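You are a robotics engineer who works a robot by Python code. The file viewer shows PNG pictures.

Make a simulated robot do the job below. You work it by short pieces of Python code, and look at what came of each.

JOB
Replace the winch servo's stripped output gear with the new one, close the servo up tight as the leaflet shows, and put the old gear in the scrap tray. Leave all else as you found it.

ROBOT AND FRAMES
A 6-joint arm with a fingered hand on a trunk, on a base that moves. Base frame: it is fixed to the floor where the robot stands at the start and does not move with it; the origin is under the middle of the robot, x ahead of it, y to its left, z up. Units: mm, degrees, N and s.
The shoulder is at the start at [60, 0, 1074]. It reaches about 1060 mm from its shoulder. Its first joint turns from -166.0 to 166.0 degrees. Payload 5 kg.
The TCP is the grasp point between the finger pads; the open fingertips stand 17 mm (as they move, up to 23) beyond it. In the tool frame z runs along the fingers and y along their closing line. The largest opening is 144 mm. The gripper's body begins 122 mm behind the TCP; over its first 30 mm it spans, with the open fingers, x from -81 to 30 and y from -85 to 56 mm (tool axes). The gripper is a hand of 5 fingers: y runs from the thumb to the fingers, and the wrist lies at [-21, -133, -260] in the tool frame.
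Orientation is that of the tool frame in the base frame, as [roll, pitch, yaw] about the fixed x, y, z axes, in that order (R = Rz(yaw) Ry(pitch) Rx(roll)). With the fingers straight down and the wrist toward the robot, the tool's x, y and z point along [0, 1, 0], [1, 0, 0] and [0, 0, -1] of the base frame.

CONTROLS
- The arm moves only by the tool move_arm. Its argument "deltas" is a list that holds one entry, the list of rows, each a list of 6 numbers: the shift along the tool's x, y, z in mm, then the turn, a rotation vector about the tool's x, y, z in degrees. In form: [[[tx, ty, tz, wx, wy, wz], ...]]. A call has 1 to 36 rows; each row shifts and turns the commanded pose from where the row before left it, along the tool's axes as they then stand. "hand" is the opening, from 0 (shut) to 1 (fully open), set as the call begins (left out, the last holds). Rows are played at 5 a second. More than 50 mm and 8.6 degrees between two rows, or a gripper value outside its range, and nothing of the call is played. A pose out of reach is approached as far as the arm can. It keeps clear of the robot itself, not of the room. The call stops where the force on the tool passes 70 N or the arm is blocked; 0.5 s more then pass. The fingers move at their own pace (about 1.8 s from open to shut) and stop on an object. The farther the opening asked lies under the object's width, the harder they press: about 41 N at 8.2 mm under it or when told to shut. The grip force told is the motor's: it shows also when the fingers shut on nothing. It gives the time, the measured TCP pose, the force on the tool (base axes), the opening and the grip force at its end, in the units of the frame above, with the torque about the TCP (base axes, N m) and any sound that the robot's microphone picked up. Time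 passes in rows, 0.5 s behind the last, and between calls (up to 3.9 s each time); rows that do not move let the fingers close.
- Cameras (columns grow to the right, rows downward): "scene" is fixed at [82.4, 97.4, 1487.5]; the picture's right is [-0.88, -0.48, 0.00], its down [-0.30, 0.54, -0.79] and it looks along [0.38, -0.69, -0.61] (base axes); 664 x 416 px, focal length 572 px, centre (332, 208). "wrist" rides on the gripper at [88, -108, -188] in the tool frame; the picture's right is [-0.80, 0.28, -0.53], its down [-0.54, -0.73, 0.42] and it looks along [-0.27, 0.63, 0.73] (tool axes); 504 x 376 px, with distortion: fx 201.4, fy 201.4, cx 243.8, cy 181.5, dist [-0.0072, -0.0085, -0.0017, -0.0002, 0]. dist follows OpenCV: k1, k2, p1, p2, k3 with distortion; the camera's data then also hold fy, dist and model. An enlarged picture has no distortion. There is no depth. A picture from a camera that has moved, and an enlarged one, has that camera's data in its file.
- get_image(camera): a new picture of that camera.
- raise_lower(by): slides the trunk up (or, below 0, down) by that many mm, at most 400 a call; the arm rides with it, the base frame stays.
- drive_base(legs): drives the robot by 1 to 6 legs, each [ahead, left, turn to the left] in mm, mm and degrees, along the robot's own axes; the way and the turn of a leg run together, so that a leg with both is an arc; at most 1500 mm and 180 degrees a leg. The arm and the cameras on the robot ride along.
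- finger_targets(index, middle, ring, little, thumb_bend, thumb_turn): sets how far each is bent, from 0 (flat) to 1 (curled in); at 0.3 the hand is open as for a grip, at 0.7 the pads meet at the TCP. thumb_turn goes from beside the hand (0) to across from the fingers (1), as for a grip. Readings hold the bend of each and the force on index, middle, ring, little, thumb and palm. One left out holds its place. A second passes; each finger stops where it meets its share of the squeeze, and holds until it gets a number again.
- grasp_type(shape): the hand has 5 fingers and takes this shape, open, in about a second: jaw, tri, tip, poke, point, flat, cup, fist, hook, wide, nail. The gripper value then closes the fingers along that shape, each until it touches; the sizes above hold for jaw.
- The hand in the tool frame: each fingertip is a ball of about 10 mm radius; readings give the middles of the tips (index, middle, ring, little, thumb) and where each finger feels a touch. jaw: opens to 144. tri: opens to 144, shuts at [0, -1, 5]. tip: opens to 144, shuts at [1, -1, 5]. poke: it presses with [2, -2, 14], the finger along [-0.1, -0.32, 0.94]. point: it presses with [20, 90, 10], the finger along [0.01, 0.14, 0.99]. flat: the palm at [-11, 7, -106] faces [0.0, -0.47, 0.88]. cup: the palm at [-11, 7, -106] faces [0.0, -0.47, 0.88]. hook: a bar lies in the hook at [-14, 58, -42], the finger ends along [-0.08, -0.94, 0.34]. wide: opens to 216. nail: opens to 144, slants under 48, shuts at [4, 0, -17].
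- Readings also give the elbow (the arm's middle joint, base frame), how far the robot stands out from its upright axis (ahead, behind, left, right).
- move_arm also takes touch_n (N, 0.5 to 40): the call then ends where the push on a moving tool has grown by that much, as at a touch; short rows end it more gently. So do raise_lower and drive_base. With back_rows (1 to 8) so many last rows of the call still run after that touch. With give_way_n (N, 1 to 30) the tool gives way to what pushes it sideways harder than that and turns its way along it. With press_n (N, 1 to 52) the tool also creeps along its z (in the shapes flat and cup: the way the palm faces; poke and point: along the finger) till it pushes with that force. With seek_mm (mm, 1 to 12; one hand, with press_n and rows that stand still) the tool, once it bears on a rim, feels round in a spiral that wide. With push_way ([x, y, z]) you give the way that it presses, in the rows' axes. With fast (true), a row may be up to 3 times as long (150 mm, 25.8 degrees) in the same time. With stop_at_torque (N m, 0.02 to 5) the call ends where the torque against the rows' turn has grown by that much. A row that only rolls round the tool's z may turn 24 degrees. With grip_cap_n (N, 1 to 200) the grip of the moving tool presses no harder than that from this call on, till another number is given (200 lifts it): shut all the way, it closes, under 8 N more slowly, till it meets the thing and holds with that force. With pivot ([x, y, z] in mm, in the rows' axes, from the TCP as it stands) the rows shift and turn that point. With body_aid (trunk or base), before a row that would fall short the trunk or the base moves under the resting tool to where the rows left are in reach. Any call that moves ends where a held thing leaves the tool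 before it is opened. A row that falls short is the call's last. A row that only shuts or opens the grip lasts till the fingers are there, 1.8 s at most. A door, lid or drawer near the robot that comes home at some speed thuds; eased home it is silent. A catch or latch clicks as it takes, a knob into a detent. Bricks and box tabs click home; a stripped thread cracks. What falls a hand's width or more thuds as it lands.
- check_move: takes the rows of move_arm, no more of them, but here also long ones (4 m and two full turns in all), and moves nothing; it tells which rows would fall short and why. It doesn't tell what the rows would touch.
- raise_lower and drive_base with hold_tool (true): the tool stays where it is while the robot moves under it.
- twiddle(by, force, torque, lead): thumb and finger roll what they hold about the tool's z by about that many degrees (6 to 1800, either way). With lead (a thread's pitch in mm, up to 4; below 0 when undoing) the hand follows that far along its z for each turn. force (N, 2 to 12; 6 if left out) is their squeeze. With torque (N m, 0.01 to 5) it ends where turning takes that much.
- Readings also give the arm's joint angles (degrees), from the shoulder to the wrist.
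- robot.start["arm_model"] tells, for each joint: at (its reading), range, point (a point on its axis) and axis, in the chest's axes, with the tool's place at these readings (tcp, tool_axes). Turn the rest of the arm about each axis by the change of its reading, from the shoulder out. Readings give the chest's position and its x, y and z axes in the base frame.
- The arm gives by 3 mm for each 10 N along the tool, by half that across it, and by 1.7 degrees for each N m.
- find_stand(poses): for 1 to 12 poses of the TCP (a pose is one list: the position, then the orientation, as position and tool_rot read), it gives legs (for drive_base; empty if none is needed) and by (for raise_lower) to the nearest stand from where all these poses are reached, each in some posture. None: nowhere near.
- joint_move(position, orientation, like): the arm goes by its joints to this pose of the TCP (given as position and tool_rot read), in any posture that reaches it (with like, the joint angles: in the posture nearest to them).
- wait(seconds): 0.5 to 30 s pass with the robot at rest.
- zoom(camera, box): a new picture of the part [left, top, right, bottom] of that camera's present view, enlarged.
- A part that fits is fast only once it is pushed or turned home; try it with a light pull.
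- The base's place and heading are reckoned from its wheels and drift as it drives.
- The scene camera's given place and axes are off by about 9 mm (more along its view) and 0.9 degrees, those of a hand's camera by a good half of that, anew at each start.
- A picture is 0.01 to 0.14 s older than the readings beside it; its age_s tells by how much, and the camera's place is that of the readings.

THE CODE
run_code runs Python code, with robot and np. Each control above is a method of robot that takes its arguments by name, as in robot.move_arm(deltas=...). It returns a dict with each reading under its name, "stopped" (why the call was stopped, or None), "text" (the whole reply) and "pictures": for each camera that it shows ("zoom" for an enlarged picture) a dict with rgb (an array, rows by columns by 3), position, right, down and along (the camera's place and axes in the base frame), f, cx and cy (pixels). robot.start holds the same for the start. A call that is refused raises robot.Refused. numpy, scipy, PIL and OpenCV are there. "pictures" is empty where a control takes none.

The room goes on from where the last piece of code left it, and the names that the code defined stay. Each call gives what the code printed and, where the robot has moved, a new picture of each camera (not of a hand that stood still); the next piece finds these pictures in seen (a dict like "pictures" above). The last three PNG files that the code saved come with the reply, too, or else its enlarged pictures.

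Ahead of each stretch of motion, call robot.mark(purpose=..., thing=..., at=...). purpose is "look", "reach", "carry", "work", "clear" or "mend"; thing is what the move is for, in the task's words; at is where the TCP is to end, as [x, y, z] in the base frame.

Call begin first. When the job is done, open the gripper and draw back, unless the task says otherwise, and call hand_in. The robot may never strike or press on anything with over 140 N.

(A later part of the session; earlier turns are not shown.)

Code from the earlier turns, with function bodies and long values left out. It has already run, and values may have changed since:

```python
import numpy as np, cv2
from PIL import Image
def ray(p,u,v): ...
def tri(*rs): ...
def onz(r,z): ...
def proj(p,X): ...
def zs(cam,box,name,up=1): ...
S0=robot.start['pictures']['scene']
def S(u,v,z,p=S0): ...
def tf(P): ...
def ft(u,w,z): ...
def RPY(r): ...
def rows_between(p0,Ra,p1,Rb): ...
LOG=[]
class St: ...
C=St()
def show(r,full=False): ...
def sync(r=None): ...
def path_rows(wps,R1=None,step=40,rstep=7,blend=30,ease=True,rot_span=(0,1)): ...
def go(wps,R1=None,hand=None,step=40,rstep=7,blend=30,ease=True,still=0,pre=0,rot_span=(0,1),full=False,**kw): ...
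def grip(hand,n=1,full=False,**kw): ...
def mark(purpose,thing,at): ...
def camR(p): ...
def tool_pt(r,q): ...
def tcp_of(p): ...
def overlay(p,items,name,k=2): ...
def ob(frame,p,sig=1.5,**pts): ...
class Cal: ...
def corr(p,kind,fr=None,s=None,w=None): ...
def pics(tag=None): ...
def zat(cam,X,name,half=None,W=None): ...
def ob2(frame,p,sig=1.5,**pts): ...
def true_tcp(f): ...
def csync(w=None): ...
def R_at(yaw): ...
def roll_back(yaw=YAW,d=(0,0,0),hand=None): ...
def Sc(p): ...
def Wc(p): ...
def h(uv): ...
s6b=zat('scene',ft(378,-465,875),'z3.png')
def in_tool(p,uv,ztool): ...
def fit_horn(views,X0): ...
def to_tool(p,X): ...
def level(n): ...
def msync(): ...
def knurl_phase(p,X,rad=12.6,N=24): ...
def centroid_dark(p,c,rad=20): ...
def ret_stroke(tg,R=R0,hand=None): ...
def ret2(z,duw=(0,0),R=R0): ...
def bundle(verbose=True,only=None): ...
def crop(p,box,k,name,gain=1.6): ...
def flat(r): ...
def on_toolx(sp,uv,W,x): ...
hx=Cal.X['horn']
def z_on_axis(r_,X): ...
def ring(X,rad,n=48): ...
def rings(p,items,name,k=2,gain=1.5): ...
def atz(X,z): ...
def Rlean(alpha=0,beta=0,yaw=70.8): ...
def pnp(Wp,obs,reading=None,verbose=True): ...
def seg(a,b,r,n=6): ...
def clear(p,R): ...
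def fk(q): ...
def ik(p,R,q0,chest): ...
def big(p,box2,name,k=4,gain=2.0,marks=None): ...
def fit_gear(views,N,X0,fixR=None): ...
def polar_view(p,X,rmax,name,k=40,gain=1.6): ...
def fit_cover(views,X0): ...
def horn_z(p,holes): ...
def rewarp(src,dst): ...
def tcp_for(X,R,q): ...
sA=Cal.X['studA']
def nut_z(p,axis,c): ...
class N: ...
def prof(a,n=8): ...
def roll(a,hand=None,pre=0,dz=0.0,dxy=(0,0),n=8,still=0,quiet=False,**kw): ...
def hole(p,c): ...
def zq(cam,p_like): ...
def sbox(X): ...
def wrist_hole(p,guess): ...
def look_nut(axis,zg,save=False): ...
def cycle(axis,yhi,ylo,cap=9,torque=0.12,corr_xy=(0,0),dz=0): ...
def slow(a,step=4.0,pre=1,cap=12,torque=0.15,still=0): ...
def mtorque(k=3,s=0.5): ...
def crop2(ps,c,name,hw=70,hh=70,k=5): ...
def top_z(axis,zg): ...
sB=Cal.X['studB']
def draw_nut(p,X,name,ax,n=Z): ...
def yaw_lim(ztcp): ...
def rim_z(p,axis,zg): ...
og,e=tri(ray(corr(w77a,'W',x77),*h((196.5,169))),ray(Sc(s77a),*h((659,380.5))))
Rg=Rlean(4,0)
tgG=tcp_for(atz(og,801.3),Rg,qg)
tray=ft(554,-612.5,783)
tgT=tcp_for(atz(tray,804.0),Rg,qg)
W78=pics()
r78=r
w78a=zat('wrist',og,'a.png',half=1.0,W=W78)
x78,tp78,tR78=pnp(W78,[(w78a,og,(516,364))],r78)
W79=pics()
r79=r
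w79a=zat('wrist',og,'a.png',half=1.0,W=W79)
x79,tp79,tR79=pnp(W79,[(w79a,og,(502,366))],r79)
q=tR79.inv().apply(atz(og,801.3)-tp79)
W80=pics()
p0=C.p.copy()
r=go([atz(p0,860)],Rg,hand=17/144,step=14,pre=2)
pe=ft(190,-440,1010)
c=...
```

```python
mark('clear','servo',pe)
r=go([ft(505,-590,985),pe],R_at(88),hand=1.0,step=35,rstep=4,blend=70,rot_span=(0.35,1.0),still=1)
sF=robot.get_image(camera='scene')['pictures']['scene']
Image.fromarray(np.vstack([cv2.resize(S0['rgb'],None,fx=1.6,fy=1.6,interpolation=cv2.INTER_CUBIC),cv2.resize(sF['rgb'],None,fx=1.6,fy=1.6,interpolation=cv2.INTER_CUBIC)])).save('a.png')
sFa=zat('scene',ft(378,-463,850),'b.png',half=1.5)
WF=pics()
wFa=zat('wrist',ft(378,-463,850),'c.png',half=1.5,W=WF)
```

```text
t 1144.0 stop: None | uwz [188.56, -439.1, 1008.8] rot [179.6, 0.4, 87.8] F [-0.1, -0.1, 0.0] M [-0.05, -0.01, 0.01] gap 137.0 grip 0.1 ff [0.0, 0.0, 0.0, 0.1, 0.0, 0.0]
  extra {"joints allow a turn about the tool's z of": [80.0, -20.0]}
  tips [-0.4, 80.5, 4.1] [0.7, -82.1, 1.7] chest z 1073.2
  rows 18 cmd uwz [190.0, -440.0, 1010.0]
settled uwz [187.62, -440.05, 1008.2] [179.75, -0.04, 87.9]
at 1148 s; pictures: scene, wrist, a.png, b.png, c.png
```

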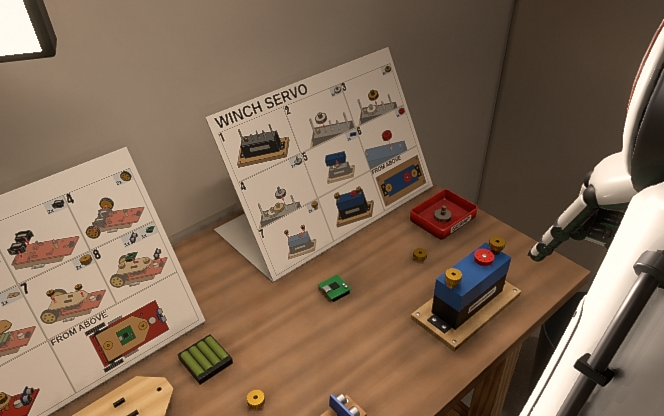

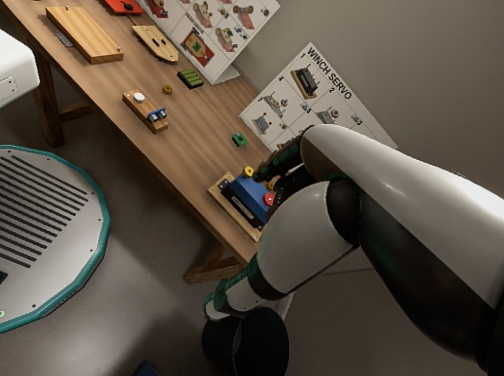

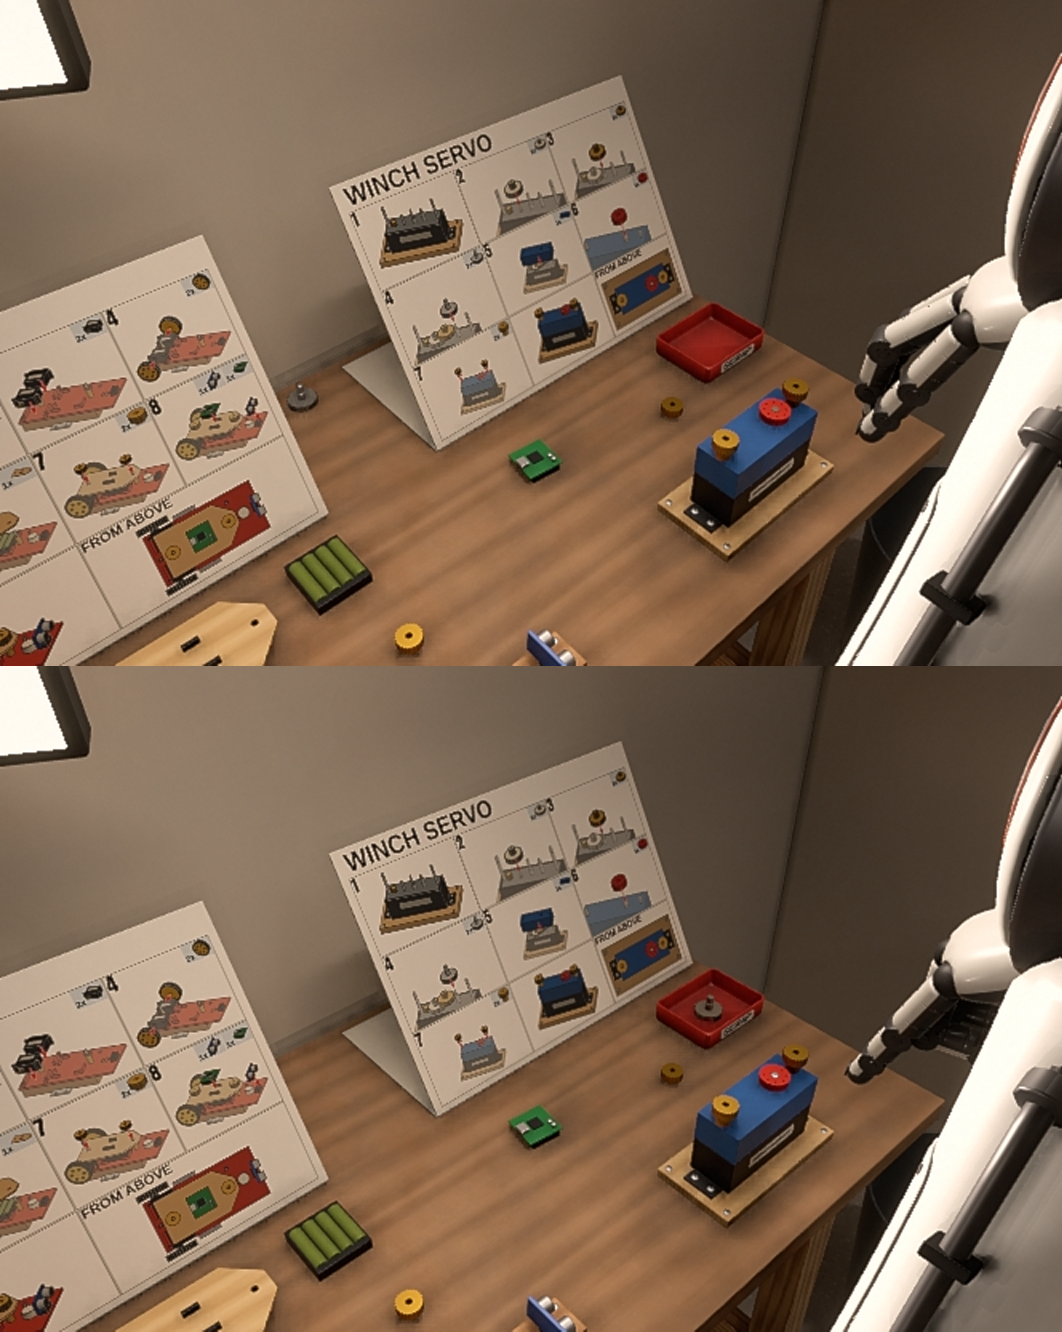

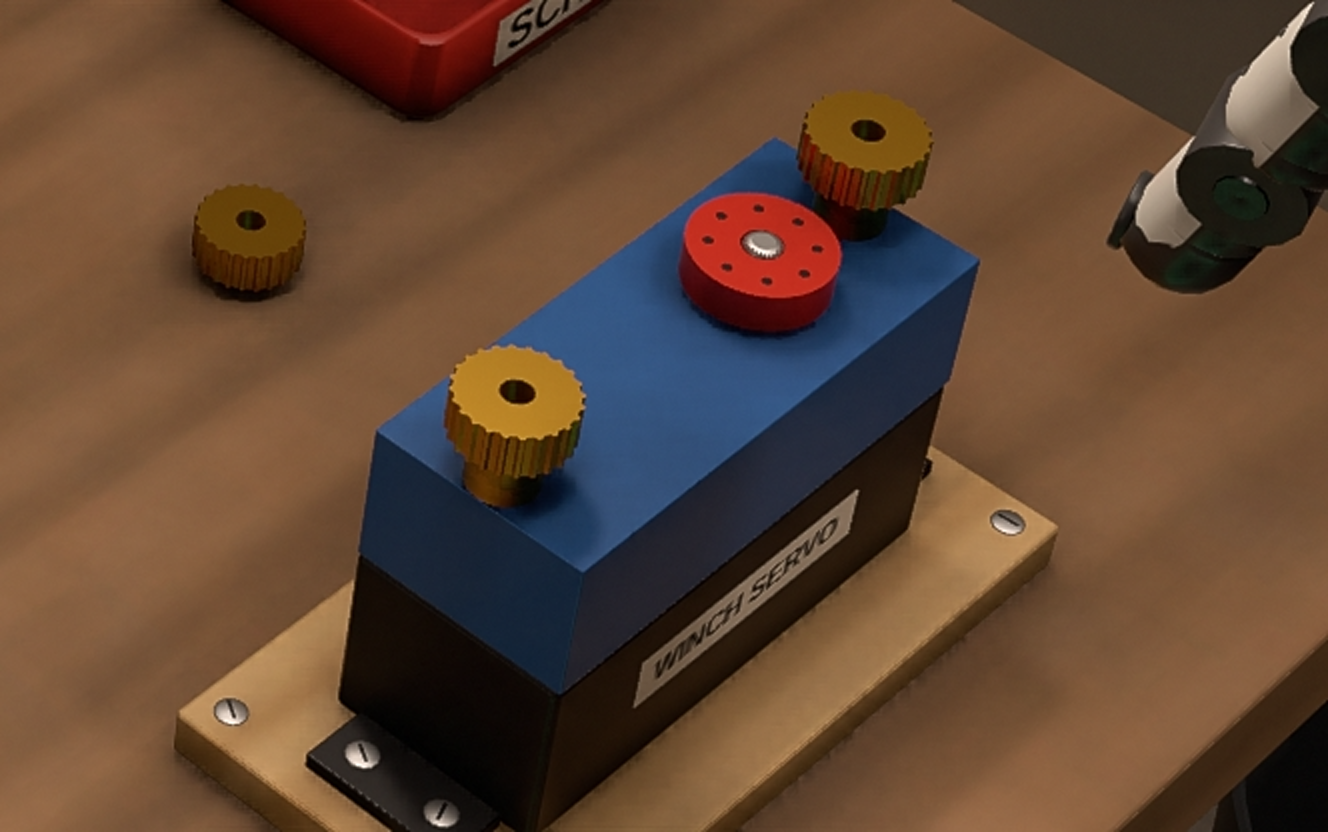

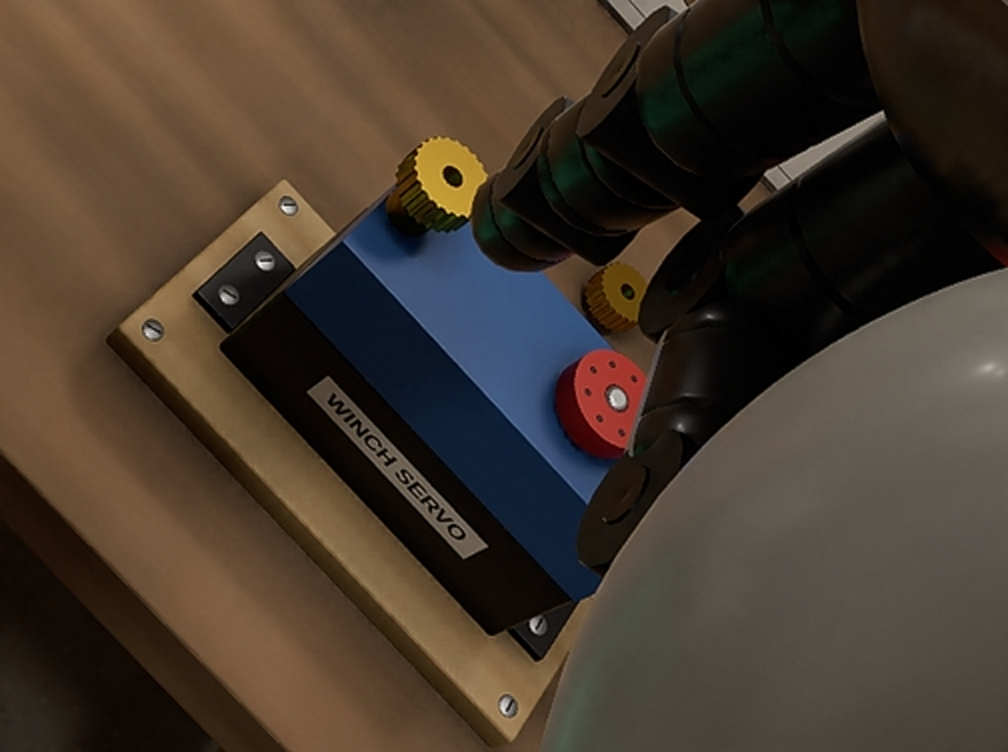

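```python
print('A',rim_z(top_z(sA,893.1)[1],sA,893.1),'found 893.20')
print('B',rim_z(top_z(sB,893.3)[1],sB,893.3),'found 893.39')
sh=zat('scene',atz(hx,890),'b.png',half=1)
Image.fromarray(np.hstack([cv2.resize(rewarp(s6b,sh)[90:330,230:500],None,fx=2.5,fy=2.5,interpolation=cv2.INTER_CUBIC),cv2.resize(sh['rgb'][90:330,230:500],None,fx=2.5,fy=2.5,interpolation=cv2.INTER_CUBIC)])).save('b.png')
import re
hits=[(r_['time_s'],l) for r_ in LOG for l in r_['text'].split('\n') if re.search('sound|heard|crack|thud|click',l,re.I)]
print(hits)
```

```text
A (np.float64(893.147), np.float64(3.29)) found 893.20
B (np.float64(893.342), np.float64(3.3)) found 893.39
[]
at 1154 s; pictures: b.png
```

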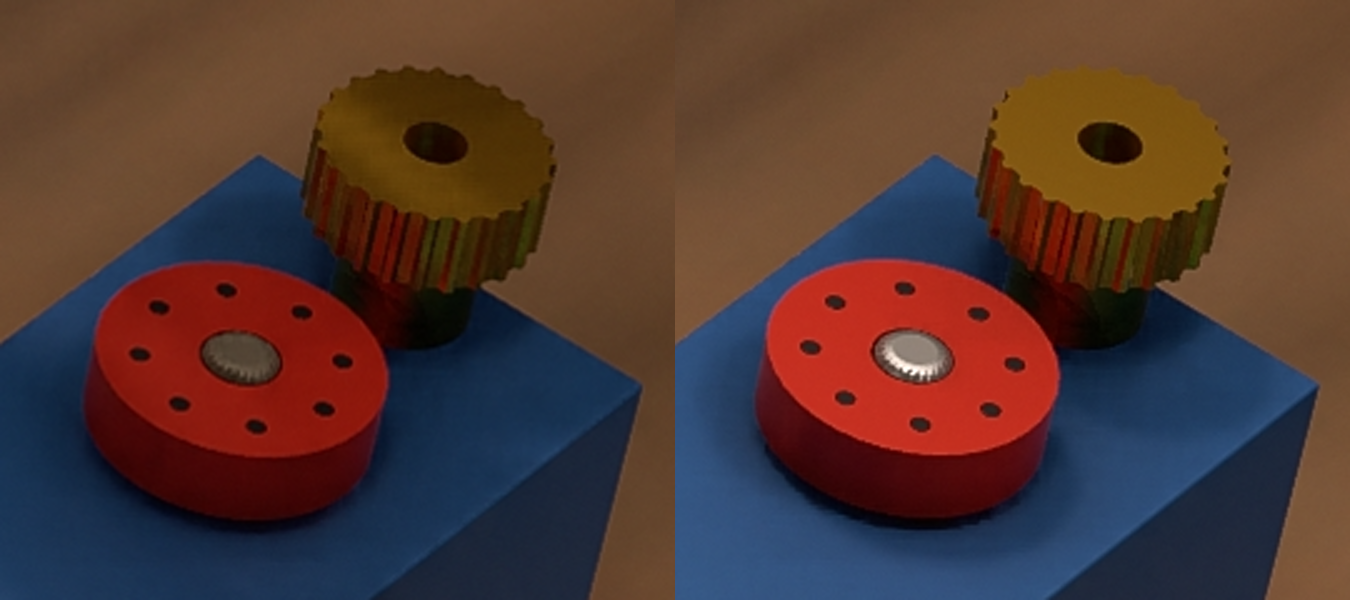

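Request:
hand_in()

```text
Handed in.
```

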